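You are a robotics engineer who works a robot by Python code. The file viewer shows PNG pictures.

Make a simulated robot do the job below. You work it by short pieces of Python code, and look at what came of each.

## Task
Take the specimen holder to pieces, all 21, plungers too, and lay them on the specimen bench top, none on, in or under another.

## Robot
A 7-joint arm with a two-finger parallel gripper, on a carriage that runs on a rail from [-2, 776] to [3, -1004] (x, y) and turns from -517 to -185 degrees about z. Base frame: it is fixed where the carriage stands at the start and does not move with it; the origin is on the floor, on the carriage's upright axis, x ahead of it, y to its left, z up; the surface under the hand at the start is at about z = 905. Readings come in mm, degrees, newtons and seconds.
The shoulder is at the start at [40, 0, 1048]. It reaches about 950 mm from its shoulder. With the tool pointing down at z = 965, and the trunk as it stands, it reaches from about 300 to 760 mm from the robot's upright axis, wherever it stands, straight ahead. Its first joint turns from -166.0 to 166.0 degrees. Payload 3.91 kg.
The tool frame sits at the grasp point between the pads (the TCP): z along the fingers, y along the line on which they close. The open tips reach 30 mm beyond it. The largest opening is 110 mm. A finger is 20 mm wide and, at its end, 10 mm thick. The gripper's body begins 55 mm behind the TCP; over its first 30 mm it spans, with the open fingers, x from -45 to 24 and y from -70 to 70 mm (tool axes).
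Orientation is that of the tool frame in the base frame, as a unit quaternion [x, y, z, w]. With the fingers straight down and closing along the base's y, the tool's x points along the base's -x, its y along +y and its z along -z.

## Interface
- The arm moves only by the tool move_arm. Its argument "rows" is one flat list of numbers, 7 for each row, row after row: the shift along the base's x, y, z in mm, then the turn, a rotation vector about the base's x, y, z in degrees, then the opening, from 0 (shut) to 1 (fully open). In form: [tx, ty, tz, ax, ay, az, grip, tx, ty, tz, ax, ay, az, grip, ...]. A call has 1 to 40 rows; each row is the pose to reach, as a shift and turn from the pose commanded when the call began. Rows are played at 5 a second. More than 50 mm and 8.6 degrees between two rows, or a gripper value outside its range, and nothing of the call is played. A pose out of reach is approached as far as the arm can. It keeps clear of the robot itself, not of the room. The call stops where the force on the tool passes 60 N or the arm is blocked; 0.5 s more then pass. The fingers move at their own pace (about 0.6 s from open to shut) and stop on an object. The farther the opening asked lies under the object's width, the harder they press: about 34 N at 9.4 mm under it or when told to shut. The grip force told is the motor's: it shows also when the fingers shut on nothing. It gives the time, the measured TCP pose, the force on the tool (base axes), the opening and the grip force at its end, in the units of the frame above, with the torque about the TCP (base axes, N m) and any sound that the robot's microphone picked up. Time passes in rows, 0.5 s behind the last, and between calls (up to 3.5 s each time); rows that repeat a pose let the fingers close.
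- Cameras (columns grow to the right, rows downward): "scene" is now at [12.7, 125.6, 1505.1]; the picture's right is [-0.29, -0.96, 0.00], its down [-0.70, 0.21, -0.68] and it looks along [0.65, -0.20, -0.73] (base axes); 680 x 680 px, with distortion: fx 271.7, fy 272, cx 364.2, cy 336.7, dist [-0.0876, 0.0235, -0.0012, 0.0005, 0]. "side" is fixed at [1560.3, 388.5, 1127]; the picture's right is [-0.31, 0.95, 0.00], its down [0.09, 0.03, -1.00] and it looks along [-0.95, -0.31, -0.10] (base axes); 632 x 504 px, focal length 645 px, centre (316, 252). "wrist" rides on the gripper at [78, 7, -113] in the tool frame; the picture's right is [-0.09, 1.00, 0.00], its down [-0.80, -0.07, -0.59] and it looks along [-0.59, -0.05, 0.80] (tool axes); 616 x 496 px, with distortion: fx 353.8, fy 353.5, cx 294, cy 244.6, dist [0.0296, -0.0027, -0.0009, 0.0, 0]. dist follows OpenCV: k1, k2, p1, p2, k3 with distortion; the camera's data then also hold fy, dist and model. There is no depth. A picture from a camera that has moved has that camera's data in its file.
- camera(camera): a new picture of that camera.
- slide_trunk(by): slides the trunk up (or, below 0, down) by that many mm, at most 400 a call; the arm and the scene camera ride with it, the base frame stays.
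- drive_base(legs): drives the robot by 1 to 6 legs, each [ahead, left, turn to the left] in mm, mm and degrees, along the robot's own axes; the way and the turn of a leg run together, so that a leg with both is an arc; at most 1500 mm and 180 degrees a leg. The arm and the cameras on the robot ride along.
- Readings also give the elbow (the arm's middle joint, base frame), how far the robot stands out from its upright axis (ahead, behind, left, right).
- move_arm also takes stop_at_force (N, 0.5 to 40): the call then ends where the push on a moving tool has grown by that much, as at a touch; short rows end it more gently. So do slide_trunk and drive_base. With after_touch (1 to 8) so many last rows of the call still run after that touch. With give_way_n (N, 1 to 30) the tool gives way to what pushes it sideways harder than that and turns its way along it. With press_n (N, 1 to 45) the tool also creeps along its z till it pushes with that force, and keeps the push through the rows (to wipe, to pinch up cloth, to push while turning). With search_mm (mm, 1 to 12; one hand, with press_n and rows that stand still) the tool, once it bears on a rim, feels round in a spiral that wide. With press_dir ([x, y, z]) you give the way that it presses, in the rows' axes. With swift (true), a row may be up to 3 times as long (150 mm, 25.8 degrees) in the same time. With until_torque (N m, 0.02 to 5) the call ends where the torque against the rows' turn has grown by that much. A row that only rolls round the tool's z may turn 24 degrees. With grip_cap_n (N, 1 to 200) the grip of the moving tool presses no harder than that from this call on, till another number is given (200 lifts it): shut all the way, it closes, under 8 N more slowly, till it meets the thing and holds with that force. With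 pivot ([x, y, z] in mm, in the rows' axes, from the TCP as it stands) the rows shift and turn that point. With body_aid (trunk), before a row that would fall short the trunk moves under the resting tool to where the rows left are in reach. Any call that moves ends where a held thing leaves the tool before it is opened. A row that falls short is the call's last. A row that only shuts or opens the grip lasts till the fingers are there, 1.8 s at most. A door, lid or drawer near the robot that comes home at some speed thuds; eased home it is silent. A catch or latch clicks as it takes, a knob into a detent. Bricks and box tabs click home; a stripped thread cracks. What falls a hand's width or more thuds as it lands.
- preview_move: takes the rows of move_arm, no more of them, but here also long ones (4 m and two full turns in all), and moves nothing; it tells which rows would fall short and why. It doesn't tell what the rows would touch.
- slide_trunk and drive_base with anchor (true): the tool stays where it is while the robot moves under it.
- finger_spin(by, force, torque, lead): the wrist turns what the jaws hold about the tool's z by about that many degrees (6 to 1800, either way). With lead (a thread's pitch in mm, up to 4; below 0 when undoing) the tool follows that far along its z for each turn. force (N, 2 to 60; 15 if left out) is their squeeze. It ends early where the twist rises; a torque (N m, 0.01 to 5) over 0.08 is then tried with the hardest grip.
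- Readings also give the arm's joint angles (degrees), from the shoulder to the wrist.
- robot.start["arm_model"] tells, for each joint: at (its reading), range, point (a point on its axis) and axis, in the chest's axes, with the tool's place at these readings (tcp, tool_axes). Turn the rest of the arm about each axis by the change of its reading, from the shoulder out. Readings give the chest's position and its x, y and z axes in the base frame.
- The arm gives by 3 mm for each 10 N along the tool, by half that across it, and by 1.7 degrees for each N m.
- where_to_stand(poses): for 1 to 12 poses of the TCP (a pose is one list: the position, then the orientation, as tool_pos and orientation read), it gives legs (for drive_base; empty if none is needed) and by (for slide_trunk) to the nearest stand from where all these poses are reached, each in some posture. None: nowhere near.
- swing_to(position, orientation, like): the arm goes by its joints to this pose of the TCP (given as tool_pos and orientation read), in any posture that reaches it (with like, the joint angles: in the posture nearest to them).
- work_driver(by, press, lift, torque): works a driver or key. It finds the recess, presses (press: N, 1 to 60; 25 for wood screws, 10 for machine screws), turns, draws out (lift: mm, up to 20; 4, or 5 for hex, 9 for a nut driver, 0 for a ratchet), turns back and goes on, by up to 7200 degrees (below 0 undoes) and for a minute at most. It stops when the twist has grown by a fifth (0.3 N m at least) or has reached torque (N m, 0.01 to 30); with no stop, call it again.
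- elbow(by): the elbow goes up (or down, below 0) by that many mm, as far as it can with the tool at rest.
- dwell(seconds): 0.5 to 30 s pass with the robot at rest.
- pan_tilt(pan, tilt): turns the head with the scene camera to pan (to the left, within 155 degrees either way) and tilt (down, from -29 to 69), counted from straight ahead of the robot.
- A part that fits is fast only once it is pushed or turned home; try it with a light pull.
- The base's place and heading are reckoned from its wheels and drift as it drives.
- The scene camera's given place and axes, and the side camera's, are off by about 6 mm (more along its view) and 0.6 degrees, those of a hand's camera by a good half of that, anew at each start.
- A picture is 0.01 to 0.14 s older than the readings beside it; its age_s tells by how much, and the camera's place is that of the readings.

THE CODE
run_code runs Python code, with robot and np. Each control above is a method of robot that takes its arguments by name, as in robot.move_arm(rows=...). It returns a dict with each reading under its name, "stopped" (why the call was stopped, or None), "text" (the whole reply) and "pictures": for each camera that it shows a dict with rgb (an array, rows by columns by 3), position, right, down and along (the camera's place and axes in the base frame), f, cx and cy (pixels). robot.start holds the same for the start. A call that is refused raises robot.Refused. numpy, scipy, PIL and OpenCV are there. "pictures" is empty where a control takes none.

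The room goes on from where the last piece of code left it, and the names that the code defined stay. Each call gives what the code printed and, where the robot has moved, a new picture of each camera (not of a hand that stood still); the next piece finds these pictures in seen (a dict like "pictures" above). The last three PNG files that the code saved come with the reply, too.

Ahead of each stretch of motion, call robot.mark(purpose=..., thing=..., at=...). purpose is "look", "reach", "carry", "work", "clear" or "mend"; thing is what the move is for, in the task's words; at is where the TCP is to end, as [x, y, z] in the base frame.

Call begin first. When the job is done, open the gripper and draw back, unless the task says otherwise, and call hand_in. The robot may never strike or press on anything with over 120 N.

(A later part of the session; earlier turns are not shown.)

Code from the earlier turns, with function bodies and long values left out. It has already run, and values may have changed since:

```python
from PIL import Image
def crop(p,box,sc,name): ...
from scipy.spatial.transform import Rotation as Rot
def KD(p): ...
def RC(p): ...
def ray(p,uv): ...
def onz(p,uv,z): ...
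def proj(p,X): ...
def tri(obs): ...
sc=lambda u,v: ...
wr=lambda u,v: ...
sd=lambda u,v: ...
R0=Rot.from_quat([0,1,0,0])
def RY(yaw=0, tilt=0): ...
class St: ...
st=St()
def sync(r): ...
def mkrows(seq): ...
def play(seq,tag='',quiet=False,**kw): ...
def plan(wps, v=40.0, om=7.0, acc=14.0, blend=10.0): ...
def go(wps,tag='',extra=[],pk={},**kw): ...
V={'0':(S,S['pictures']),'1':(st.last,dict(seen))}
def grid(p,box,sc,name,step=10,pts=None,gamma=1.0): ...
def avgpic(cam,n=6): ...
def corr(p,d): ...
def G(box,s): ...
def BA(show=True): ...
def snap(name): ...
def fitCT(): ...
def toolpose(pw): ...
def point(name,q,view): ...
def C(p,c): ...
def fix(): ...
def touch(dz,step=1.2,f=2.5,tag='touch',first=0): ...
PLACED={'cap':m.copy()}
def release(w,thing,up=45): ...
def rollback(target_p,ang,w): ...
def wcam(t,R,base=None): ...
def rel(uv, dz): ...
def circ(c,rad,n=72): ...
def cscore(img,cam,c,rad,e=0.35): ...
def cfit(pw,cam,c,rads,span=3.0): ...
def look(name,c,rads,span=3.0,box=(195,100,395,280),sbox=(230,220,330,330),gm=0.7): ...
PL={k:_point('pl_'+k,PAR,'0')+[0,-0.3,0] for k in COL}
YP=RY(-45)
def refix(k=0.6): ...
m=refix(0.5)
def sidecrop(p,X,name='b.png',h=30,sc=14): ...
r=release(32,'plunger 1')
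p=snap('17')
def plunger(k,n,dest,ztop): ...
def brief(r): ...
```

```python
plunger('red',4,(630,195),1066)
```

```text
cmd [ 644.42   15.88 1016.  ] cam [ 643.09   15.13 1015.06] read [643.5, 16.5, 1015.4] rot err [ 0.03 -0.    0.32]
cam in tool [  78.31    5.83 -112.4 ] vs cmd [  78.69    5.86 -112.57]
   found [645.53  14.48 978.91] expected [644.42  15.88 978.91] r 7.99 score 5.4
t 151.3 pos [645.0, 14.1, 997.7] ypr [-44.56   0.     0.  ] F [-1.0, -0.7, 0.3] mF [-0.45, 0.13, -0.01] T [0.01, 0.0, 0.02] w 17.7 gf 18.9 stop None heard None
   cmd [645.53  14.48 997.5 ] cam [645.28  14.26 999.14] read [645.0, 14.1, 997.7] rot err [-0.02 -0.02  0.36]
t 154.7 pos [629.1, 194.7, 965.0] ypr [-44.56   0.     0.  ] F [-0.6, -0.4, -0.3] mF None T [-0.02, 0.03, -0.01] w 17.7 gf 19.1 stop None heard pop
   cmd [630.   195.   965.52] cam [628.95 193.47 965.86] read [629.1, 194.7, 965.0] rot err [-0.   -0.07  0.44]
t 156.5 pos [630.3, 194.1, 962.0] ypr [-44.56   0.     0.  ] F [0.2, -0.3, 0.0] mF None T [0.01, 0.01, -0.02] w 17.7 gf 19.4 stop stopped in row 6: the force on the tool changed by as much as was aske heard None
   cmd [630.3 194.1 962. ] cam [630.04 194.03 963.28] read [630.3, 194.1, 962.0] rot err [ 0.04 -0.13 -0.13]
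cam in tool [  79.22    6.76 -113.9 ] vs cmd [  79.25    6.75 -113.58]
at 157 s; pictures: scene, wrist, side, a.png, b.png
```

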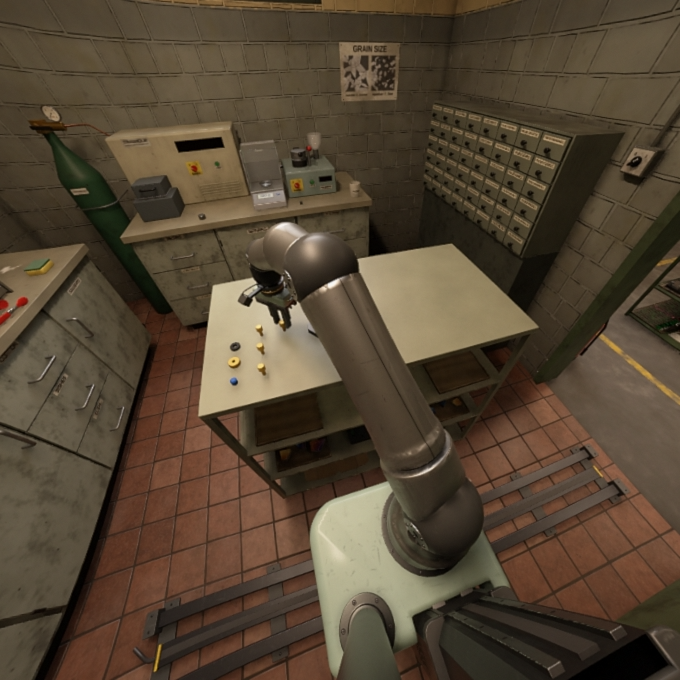

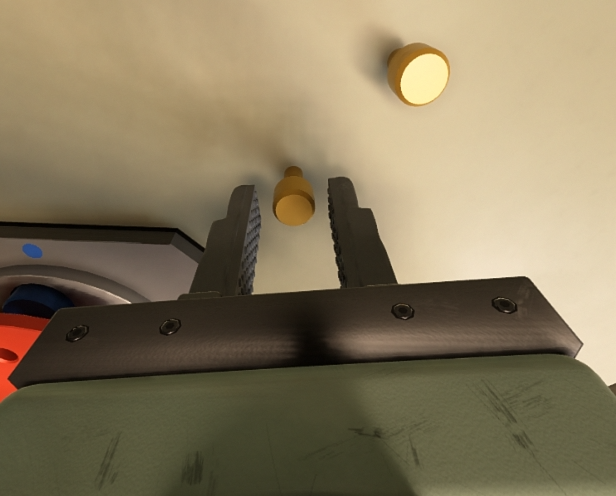

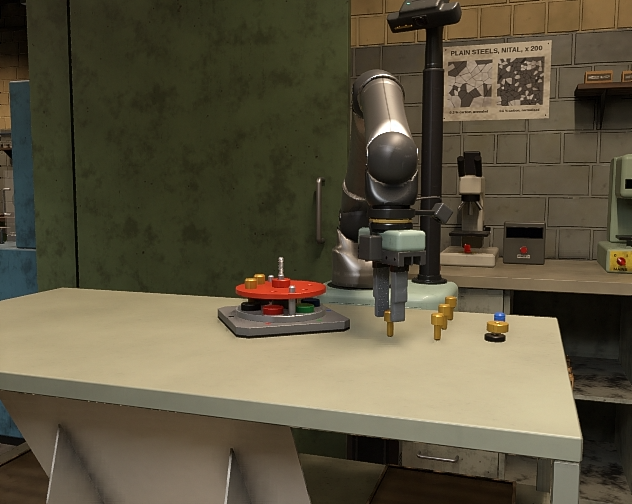

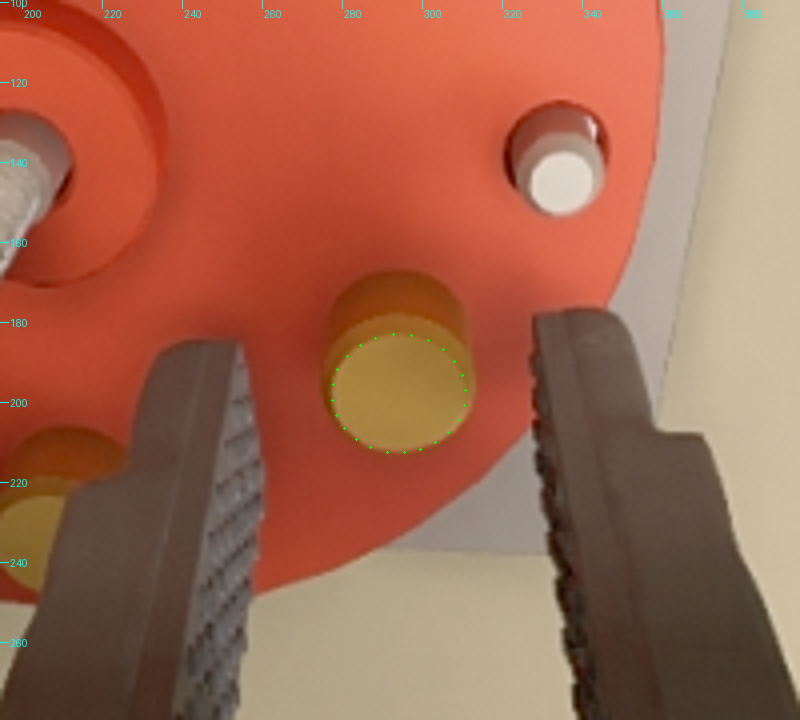

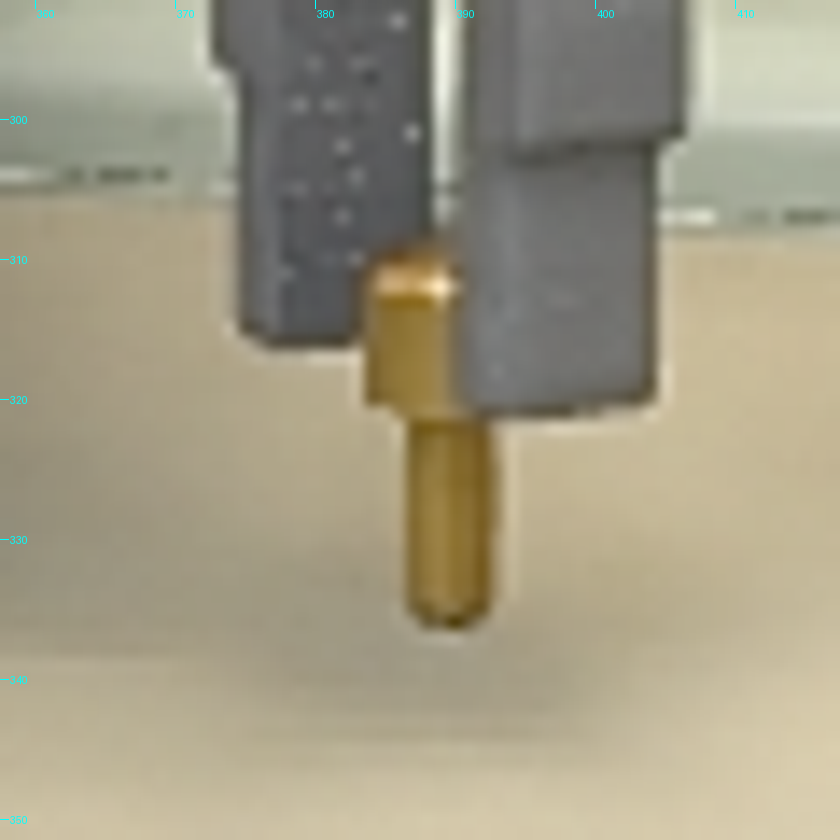

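```python
plunger('black',5,(555,195),1092)
```

```text
cmd [ 625.7   -29.87 1016.  ] cam [ 626.34  -29.51 1015.19] read [626.5, -28.4, 1014.6] rot err [ 0.02 -0.13 -0.15]
cam in tool [  78.58    6.25 -113.13] vs cmd [  78.83    6.53 -112.91]
   found [626.79 -30.76 978.91] expected [625.7  -29.87 978.91] r 8.03 score 5.65
t 162.1 pos [627.2, -30.2, 997.7] ypr [-45.03  -0.06   0.15] F [0.0, -0.5, -0.2] mF [-0.06, -0.07, 0.22] T [0.03, 0.02, 0.01] w 17.7 gf 19.7 stop None heard pop
   cmd [626.79 -30.76 997.5 ] cam [625.84 -31.06 999.36] read [627.2, -30.2, 997.7] rot err [-0.   -0.07 -0.03]
t 165.9 pos [555.2, 194.9, 964.3] ypr [-45.03   0.     0.  ] F [1.1, 0.3, -0.4] mF None T [0.0, 0.03, -0.03] w 17.7 gf 19.9 stop None heard None
   cmd [555.   195.   965.63] cam [554.07 193.61 963.4 ] read [555.2, 194.9, 964.3] rot err [ 0.07 -0.08 -0.22]
t 167.6 pos [554.5, 195.2, 962.0] ypr [-45.03   0.04   0.11] F [-0.9, 0.4, -0.1] mF None T [0.0, 0.04, 0.0] w 17.7 gf 20.0 stop stopped in row 6: the force on the tool changed by as much as was aske heard None
   cmd [554.5 195.2 962. ] cam [555.3  193.77 960.67] read [554.5, 195.2, 962.0] rot err [ 0.04  0.01 -0.09]
cam in tool [  77.38    6.6  -111.53] vs cmd [  77.77    6.71 -111.76]
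at 168 s; pictures: scene, wrist, side, a.png, b.png
```

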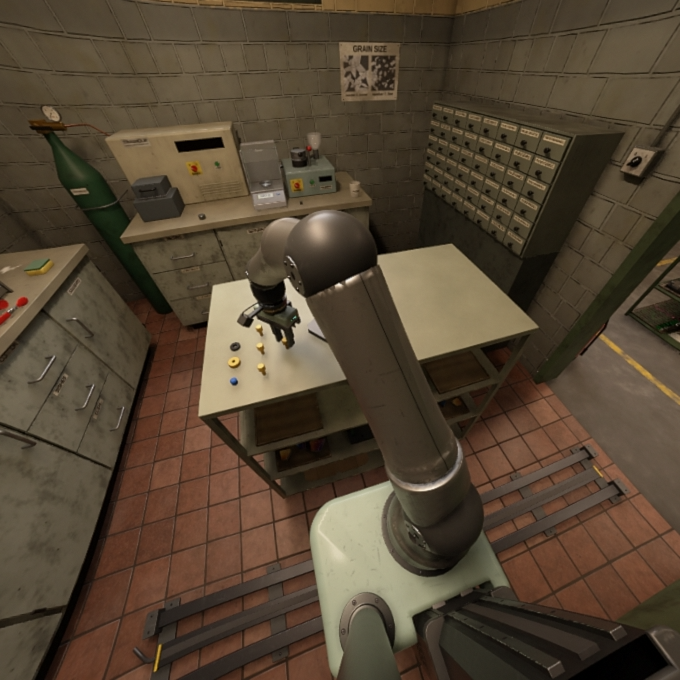

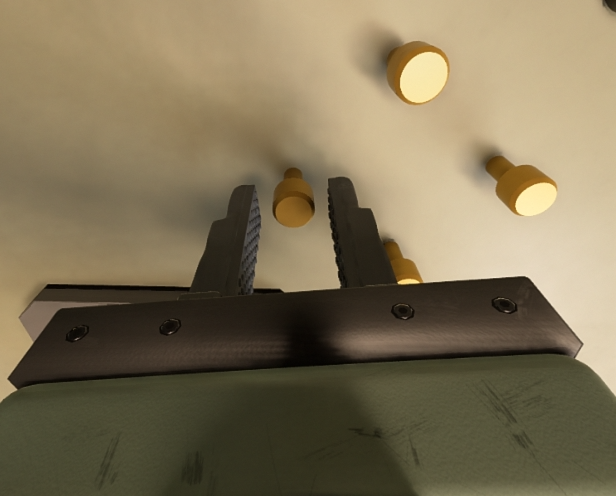

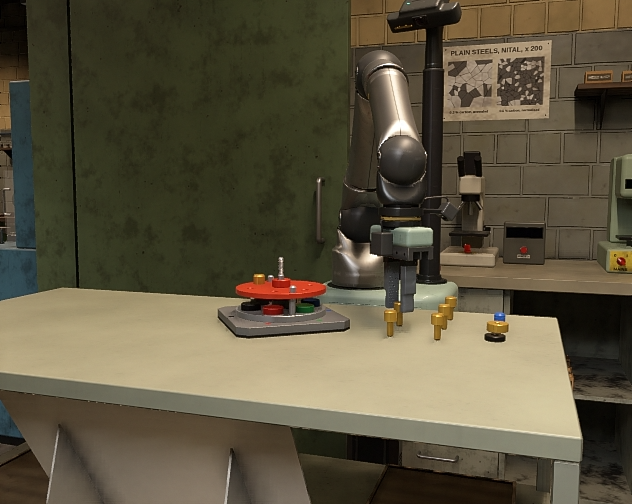

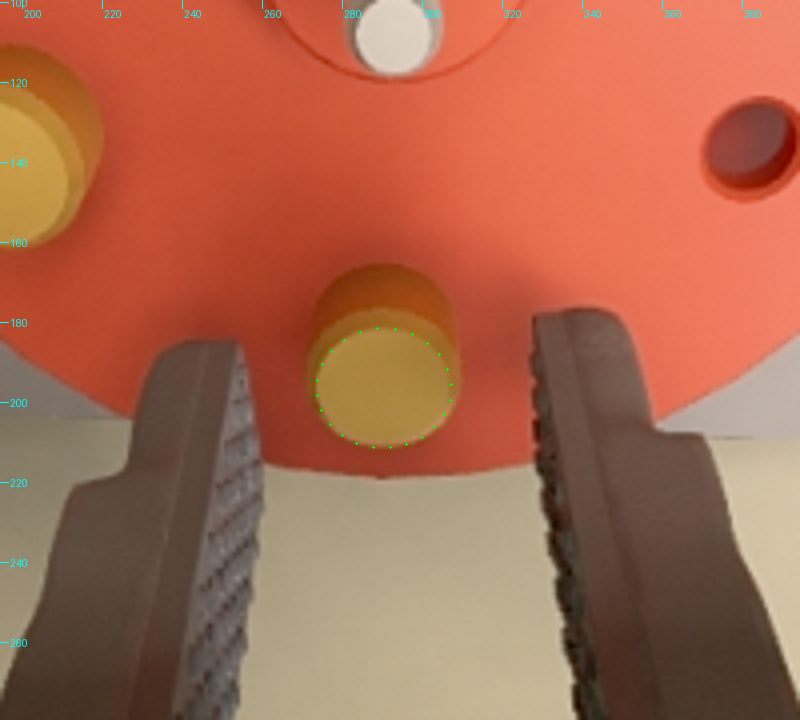

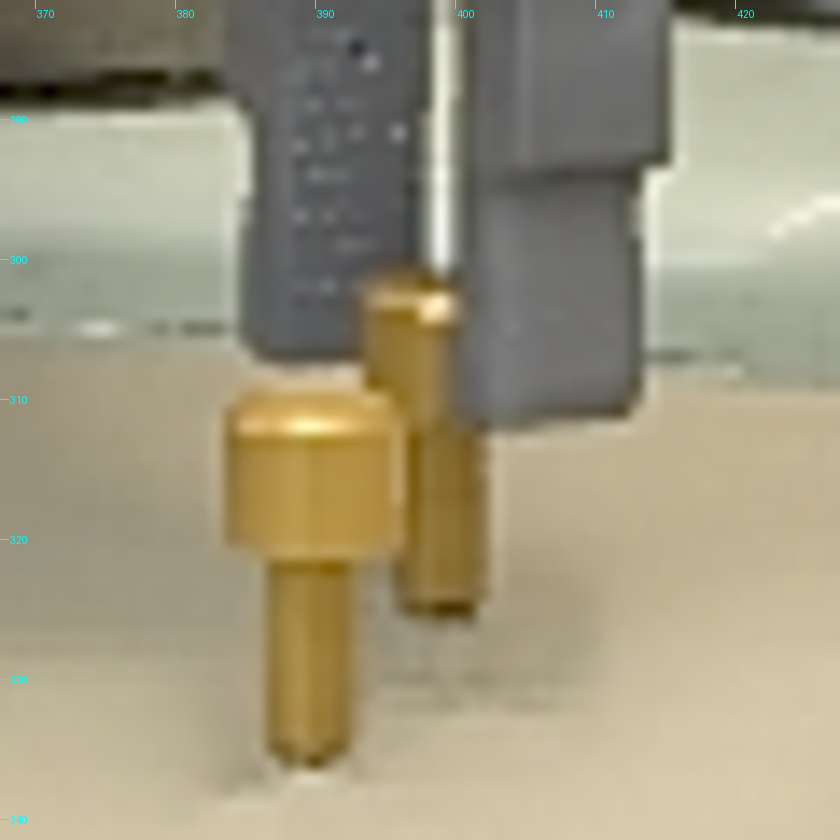

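```python
plunger('white',6,(480,195),1085)
grid(V['relwhite'][1]['side'],(215,245,355,345),8,'c.png',10,gamma=0.6)
```

```text
cmd [ 576.72  -36.53 1016.  ] cam [ 576.18  -37.34 1015.54] read [576.4, -35.5, 1014.1] rot err [-0.05  0.02 -0.13]
cam in tool [  77.93    5.76 -114.1 ] vs cmd [  78.5     6.53 -113.38]
   found [577.14 -38.21 978.91] expected [576.72 -36.53 978.91] r 7.95 score 5.88
t 173.1 pos [578.1, -37.5, 997.5] ypr [-45.18  -0.09  -0.21] F [-0.5, -1.8, 0.9] mF [-0.43, -1.62, -0.31] T [-0.05, 0.03, 0.01] w 17.6 gf 20.4 stop None heard None
   cmd [577.14 -38.21 997.5 ] cam [578.25 -37.29 998.11] read [578.1, -37.5, 997.5] rot err [-0.16  0.06 -0.18]
t 177.2 pos [479.1, 194.3, 964.9] ypr [-45.18  -0.09  -0.21] F [-0.3, 0.2, 0.3] mF None T [-0.01, 0.01, 0.0] w 17.9 gf 20.2 stop None heard pop
   cmd [480.   195.   964.91] cam [479.33 194.16 966.21] read [479.1, 194.3, 964.9] rot err [-0.08  0.07 -0.08]
t 178.9 pos [481.0, 194.9, 960.8] ypr [-45.18  -0.09  -0.21] F [-0.4, -0.1, -0.2] mF None T [-0.01, 0.0, -0.04] w 17.9 gf 19.9 stop stopped in row 6: the force on the tool changed by as much as was aske heard None
   cmd [481.  194.9 960.8] cam [479.7  193.79 962.18] read [481.0, 194.9, 960.8] rot err [ 0.14 -0.09  0.12]
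cam in tool [  78.41    7.47 -112.35] vs cmd [  78.59    6.84 -112.9 ]
at 179 s; pictures: scene, wrist, side, a.png, b.png, c.png
```

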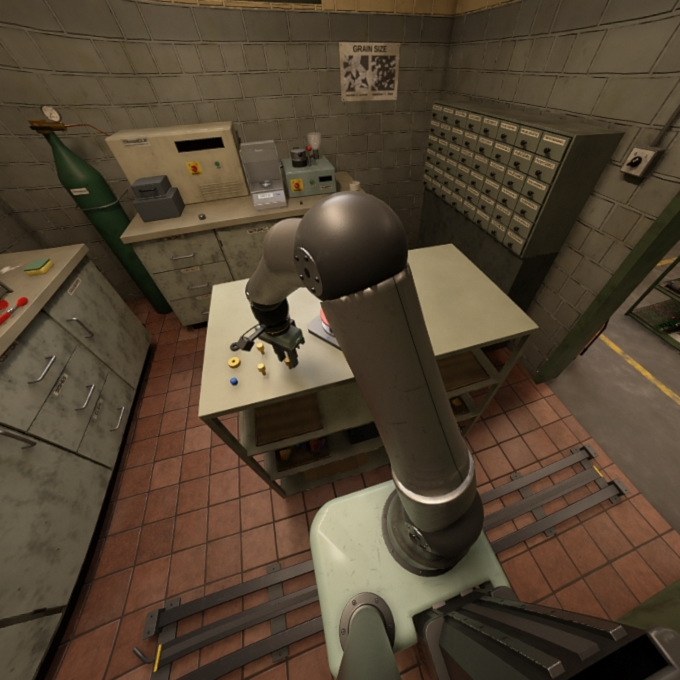

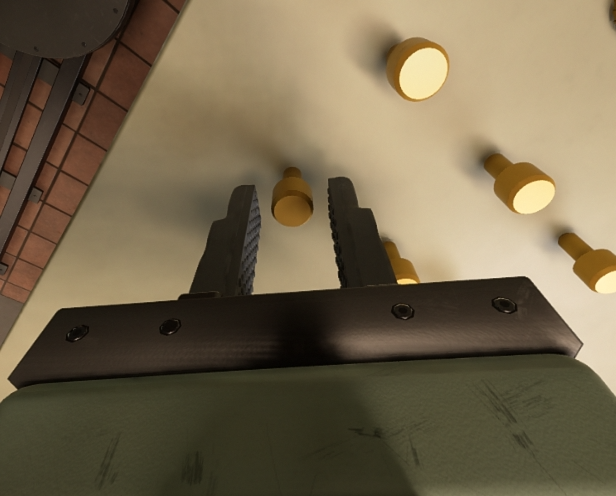

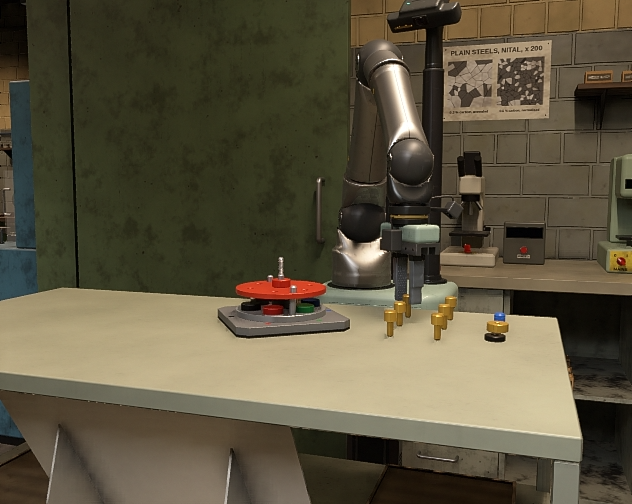

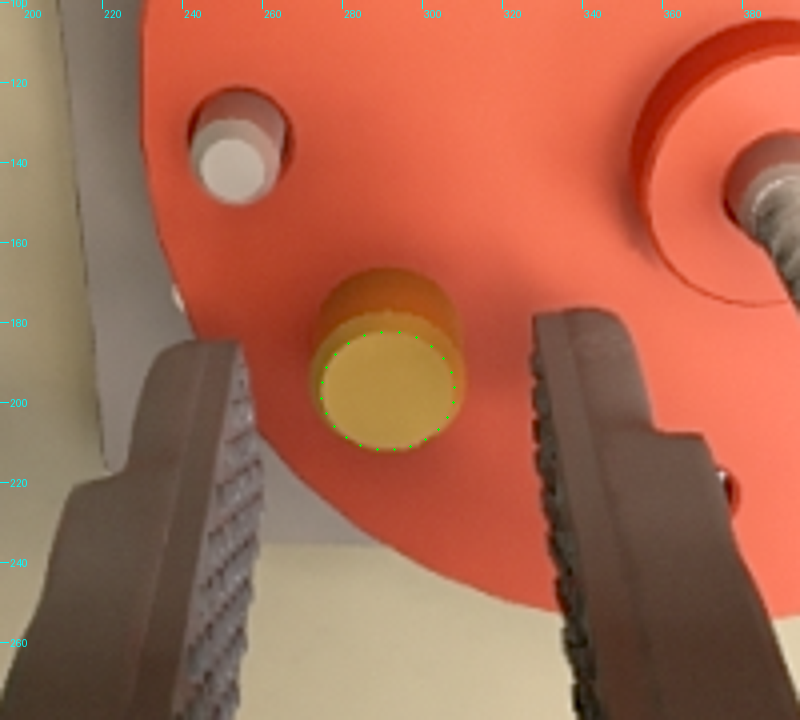

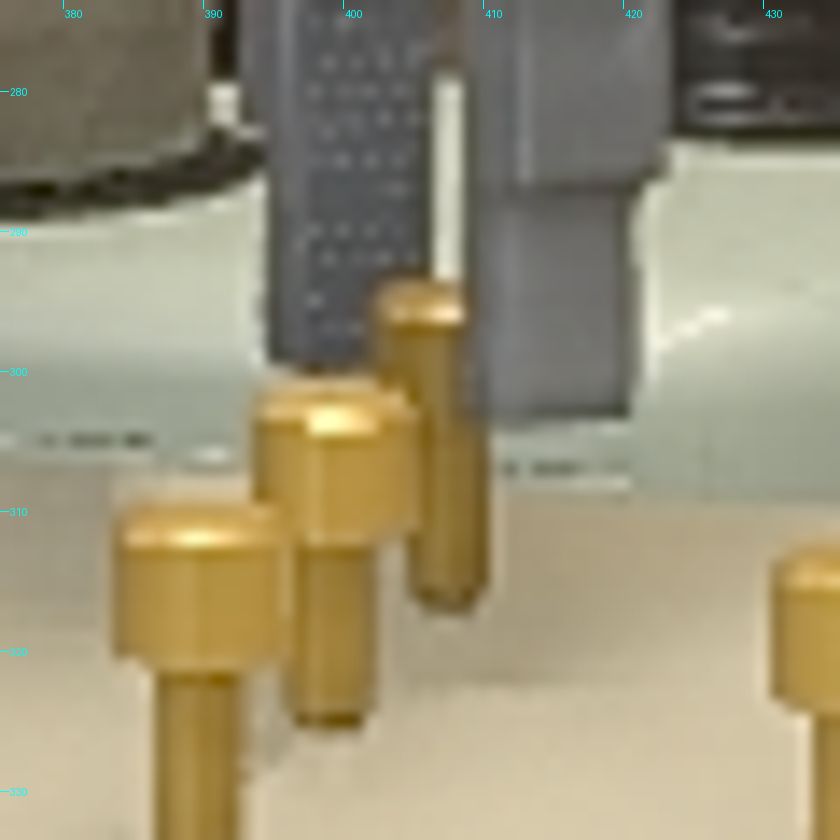

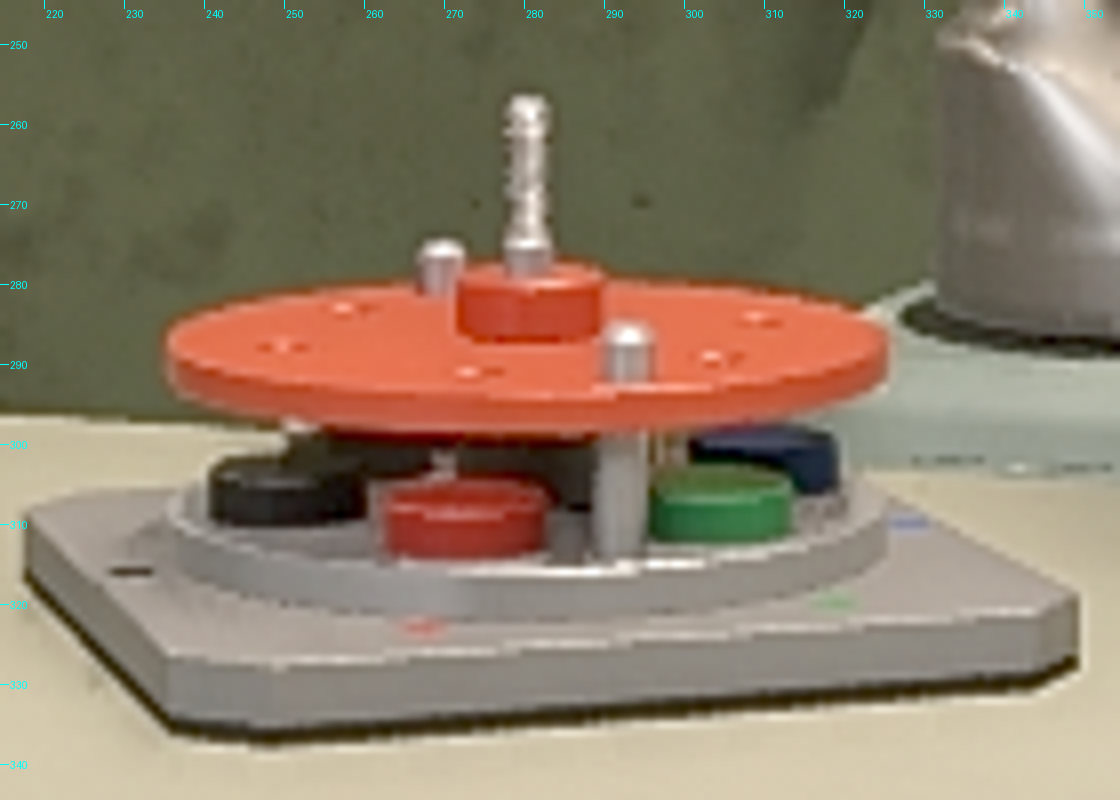

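```python
names=['0','relred','plblack','relblack','plwhite','relwhite']
ims=[Image.fromarray(V[n][1]['side']['rgb']).crop((258,268,308,324)).resize((400,448),Image.BICUBIC) for n in names]
W=Image.new('RGB',(1200,896))
for i,im in enumerate(ims): W.paste(im,(400*(i%3),448*(i//3)))
W.save('a.png')
W=Image.new('RGB',(1232,496))
for i,n in enumerate(['plblack','plwhite']): W.paste(Image.fromarray(V[n][1]['wrist']['rgb']),(616*i,0))
W.save('b.png')
```

```text
at 179 s; pictures: a.png, b.png
```

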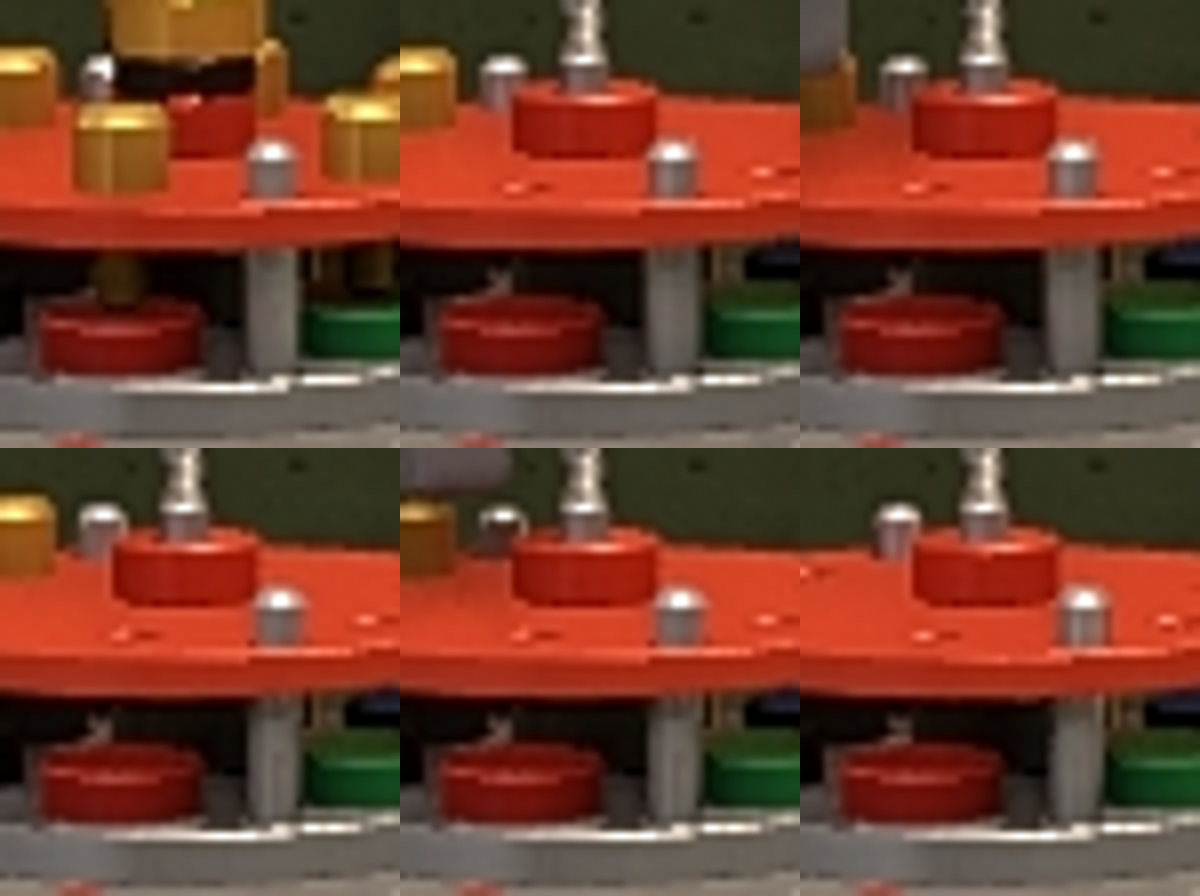

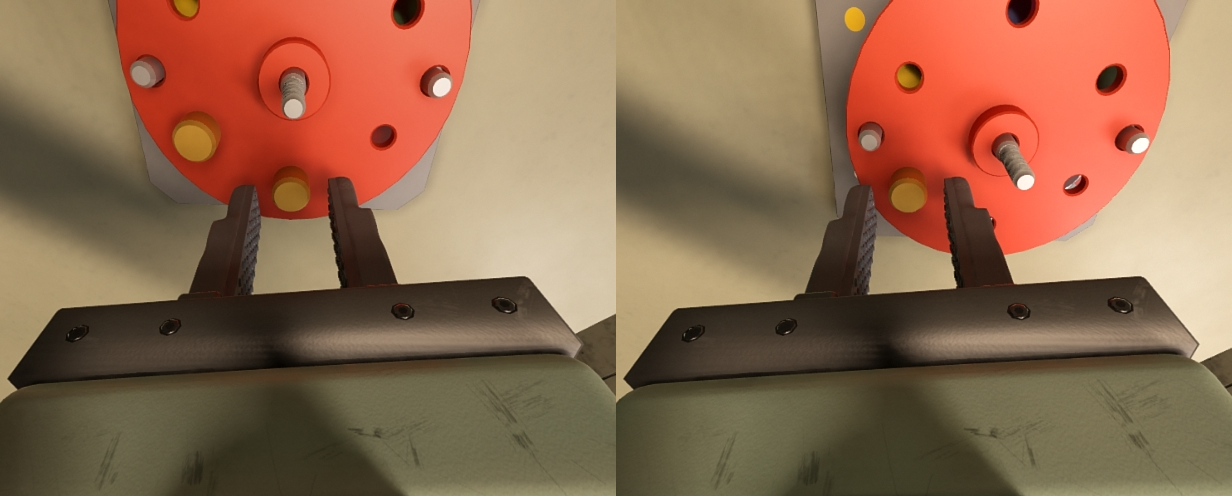

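```python
AX=np.array([595.3,8.6])
robot.mark(purpose='reach',thing='red pressure plate, by its hub',at=[*AX,997])
r=go([((*st.p[:2],1030),YP,32,30),((*AX,1072),YP,44),((*AX,1016),YP,44,20)],'to_plate')
cmd=st.p.copy()
cc,rad,s=look('plate',[*AX,977],[14.5,15])
```

```text
t 182.5 pos [595.4, 8.5, 1015.2] ypr [-45.18   0.11  -0.04] F [0.9, -0.5, 0.7] mF None T [-0.02, 0.01, -0.01] w 42.7 gf 0.2 stop None heard None
   cmd [ 595.3    8.6 1016. ] cam [ 597.62    8.32 1016.35] read [595.4, 8.5, 1015.2] rot err [ 0.13 -0.1  -0.13]
cam in tool [  77.52    7.95 -113.76] vs cmd [  78.14    7.55 -113.32]
   found [595.96   9.47 977.  ] expected [595.3   8.6 977. ] r 14.36 score 3.77
at 183 s; pictures: scene, wrist, side, a.png, b.png
```

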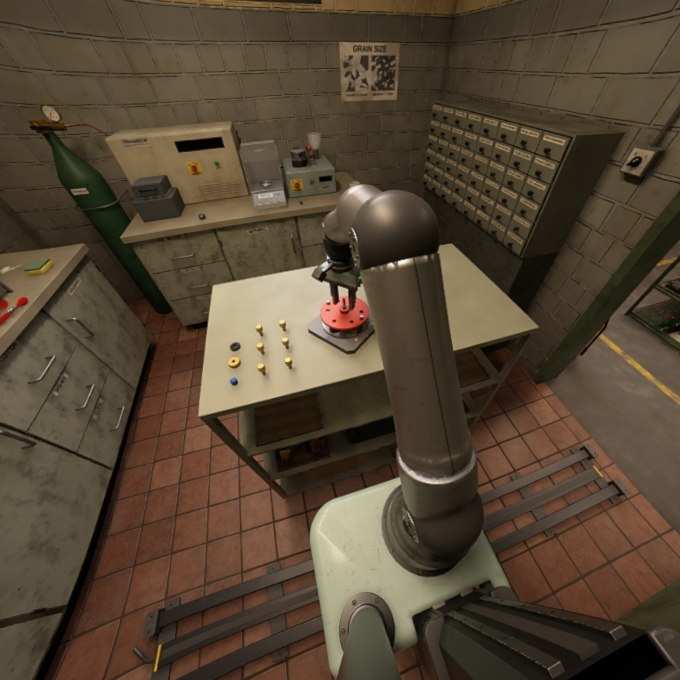

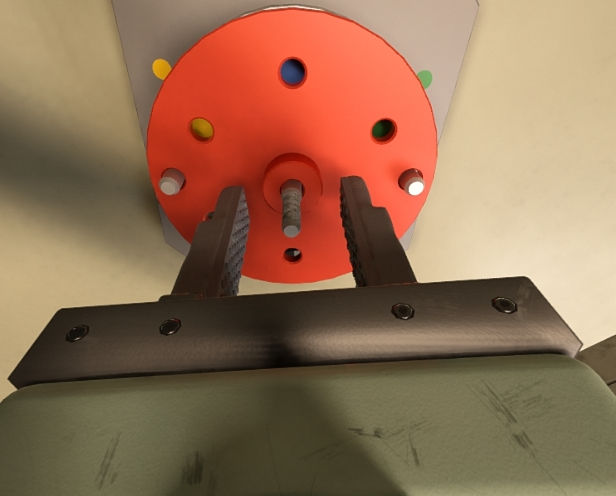

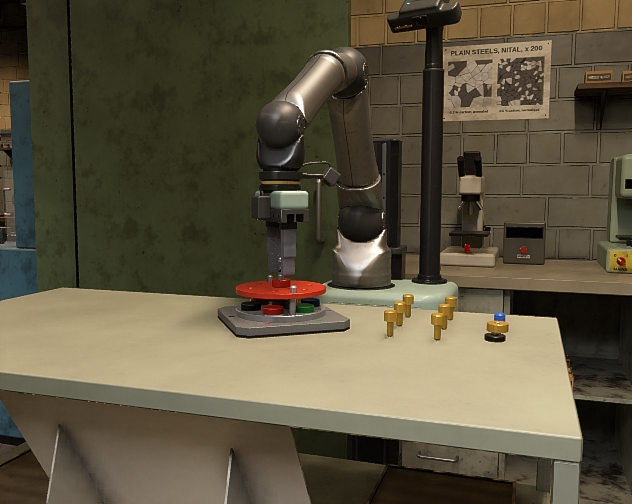

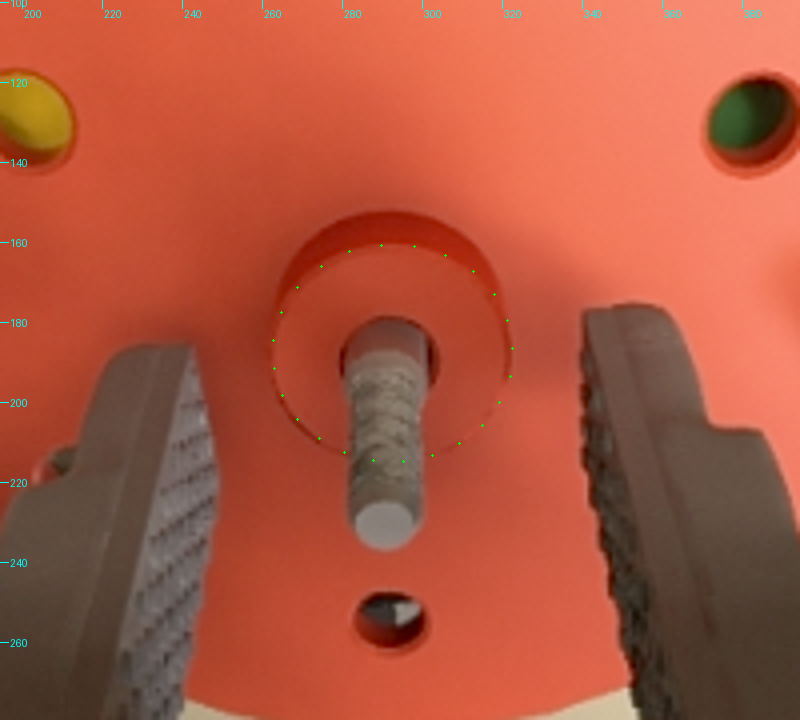

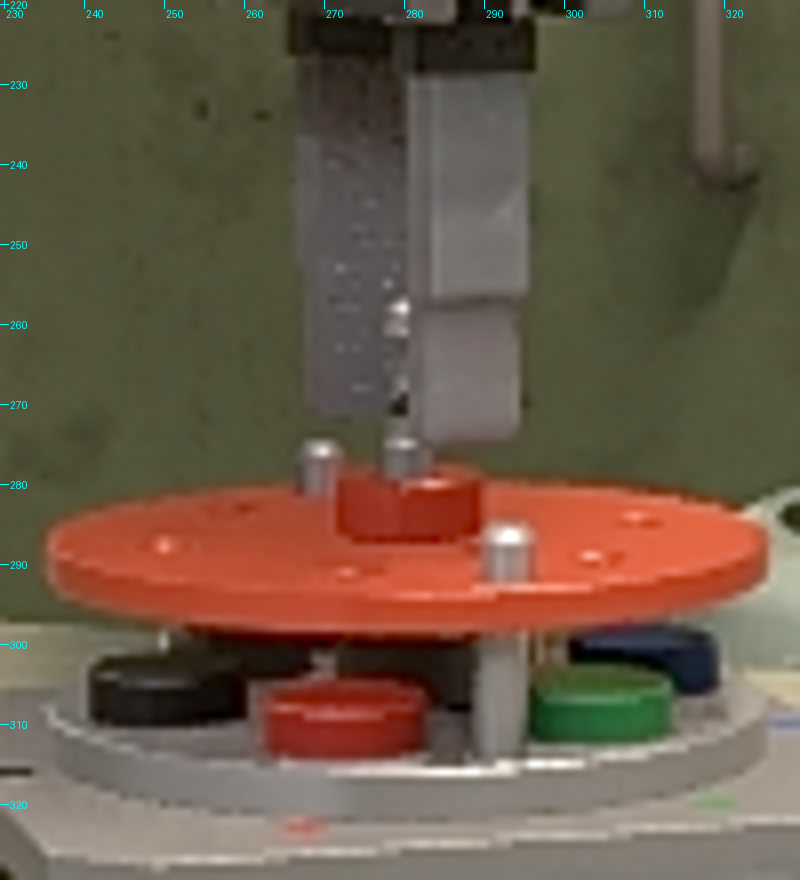

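```python
st.p=cmd+0.8*(st.p-cmd)
r=go([((cc[0]-.3,cc[1]-.3,997),YP,39)],'plate_grip',extra=[0,0],grip_cap_n=200)
mg=refix(0.5)
robot.mark(purpose='carry',thing='red pressure plate to the bench top',at=[690,-210,945])
r=play([(st.p+[0,0,d],st.R,0) for d in (1.5,4,7,10,13,16,19,22,25)],'plate_lift',stop_at_force=12)
fix()
p=snap('plate2')
grid(p['side'],(225,230,335,330),9,'b.png',10,gamma=0.6)
```

```text
t 184.1 pos [595.4, 10.0, 997.5] ypr [-45.18   0.09   0.21] F [0.6, 0.2, 0.6] mF [-0.04, -0.17, 0.02] T [-0.01, 0.03, 0.04] w 29.3 gf 33.9 stop None heard None
   cmd [595.66   9.17 997.  ] cam [594.06   9.06 998.8 ] read [595.4, 10.0, 997.5] rot err [ 0.23 -0.06 -0.2 ]
t 186.3 pos [593.9, 10.2, 1021.0] ypr [-45.18   0.09   0.21] F [0.1, -0.1, -3.0] mF None T [-0.02, 0.0, -0.04] w 29.3 gf 34.2 stop None heard None
   cmd [ 595.2     9.35 1022.58] cam [ 594.34    8.8  1023.18] read [593.9, 10.2, 1021.0] rot err [ 0.05 -0.04 -0.09]
cam in tool [  77.91    6.48 -114.76] vs cmd [  79.23    5.98 -113.32]
at 186 s; pictures: scene, wrist, side, b.png
```

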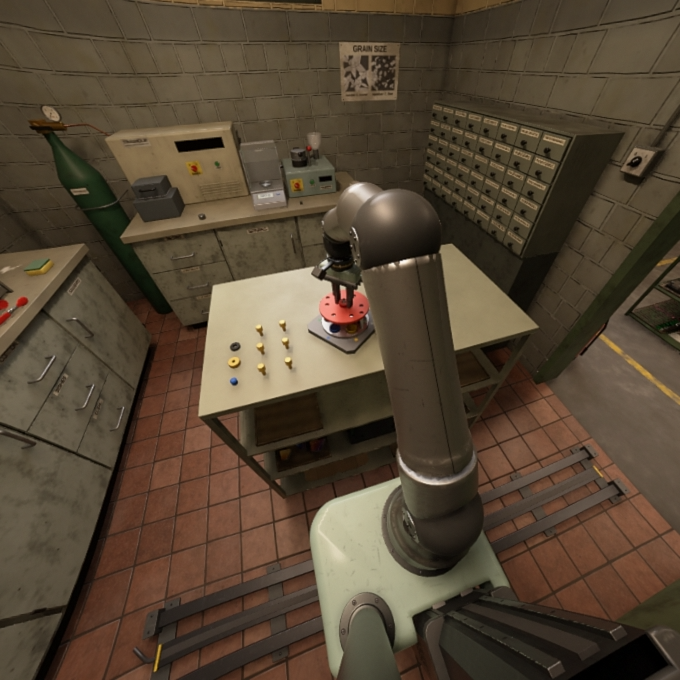

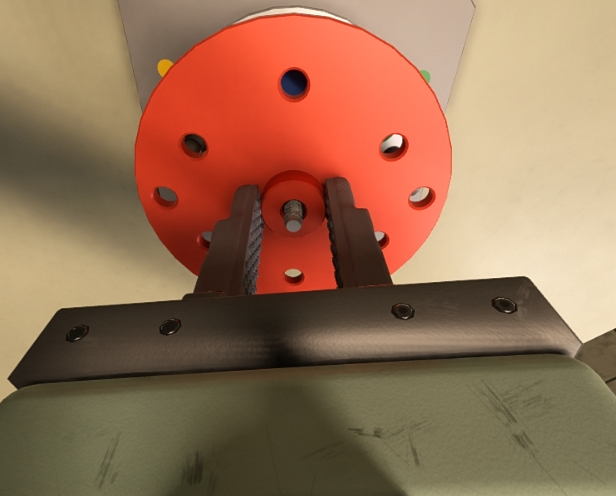

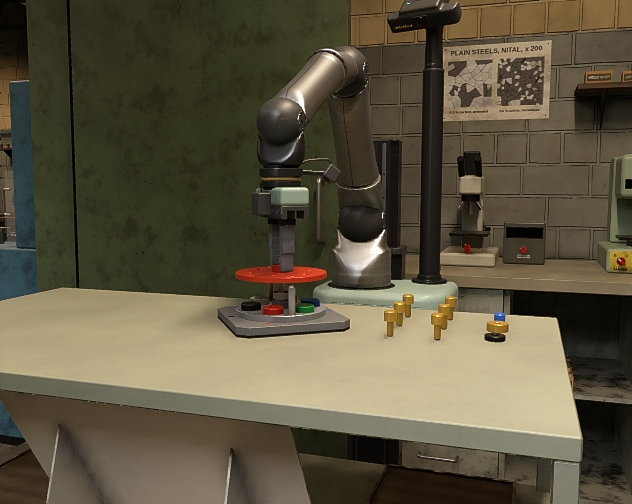

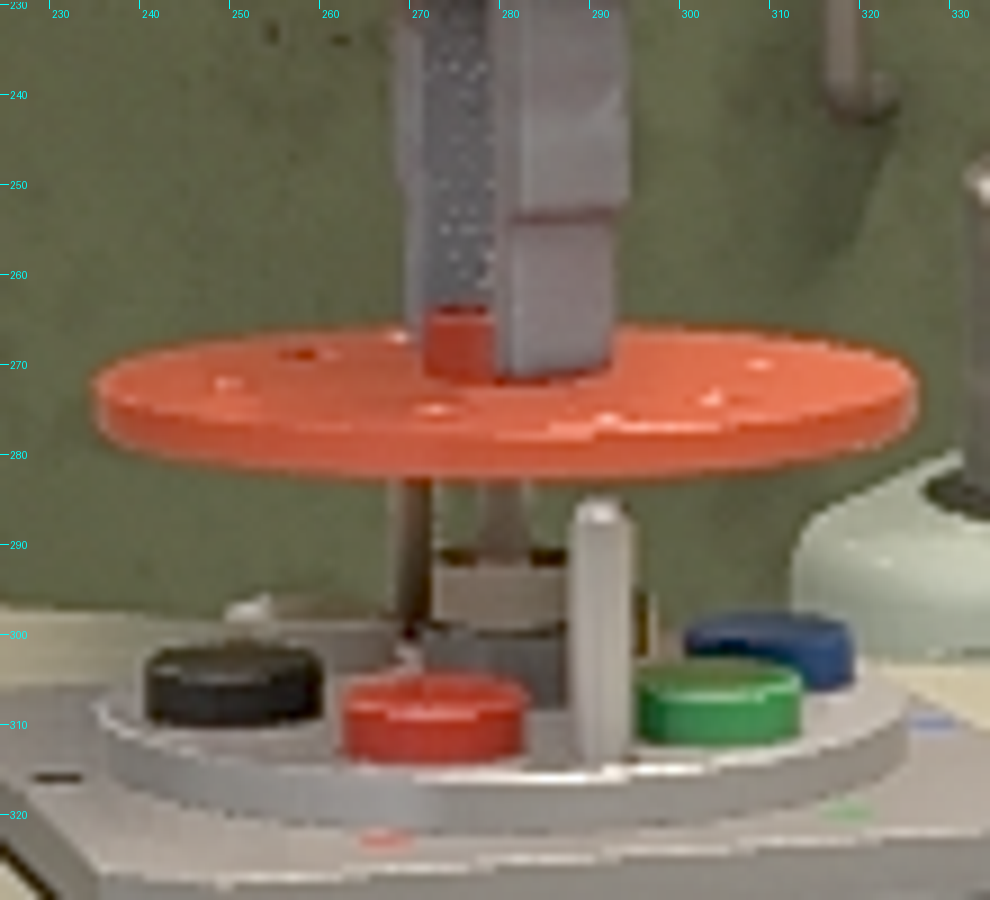

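```python
refix(0.5)
r=go([(st.p+[0,0,30],YP,0,7),((*st.p[:2],1088),YP,0,20),((690,-210,1070),YP,0,32),((690,-210,951),YP,0,25)],'plate_carry',pk=dict(acc=10))
assert not r['stopped']
refix()
r=touch(12,step=1.0,f=3.0); m=refix(0.5)
p=snap('plate3')
grid(p['side'],(215,245,355,345),8,'b.png',10,gamma=0.6)
grid(p['scene'],(300,280,390,360),11,'a.png',10,gamma=0.7)
sidecrop(p,[690,-210,925],'c.png',h=55,sc=8)
```

```text
cmd [ 595.2     9.35 1022.58] cam [ 594.34    8.8  1023.18] read [593.9, 10.2, 1021.0] rot err [ 0.05 -0.04 -0.09]
t 191.0 pos [690.7, -211.0, 951.6] ypr [-45.18   0.19   0.17] F [0.0, -0.2, -4.2] mF None T [-0.02, 0.02, -0.01] w 29.3 gf 33.8 stop None heard None
   cmd [ 690. -210.  951.] cam [ 690.79 -210.48  951.69] read [690.7, -211.0, 951.6] rot err [ 0.14 -0.04 -0.03]
t 193.1 pos [688.9, -209.1, 945.6] ypr [-45.18   0.09   0.21] F [-0.2, -0.2, -2.7] mF None T [0.04, -0.05, 0.0] w 29.3 gf 33.3 stop stopped in row 8: the force on the tool changed by as much as was aske heard None
   cmd [ 688.9 -209.1  945.6] cam [ 689.79 -211.51  945.46] read [688.9, -209.1, 945.6] rot err [-0.17  0.07  0.09]
cam in tool [  76.84    6.12 -112.46] vs cmd [  77.43    6.38 -112.49]
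at 193 s; pictures: scene, wrist, side, b.png, a.png, c.png
```

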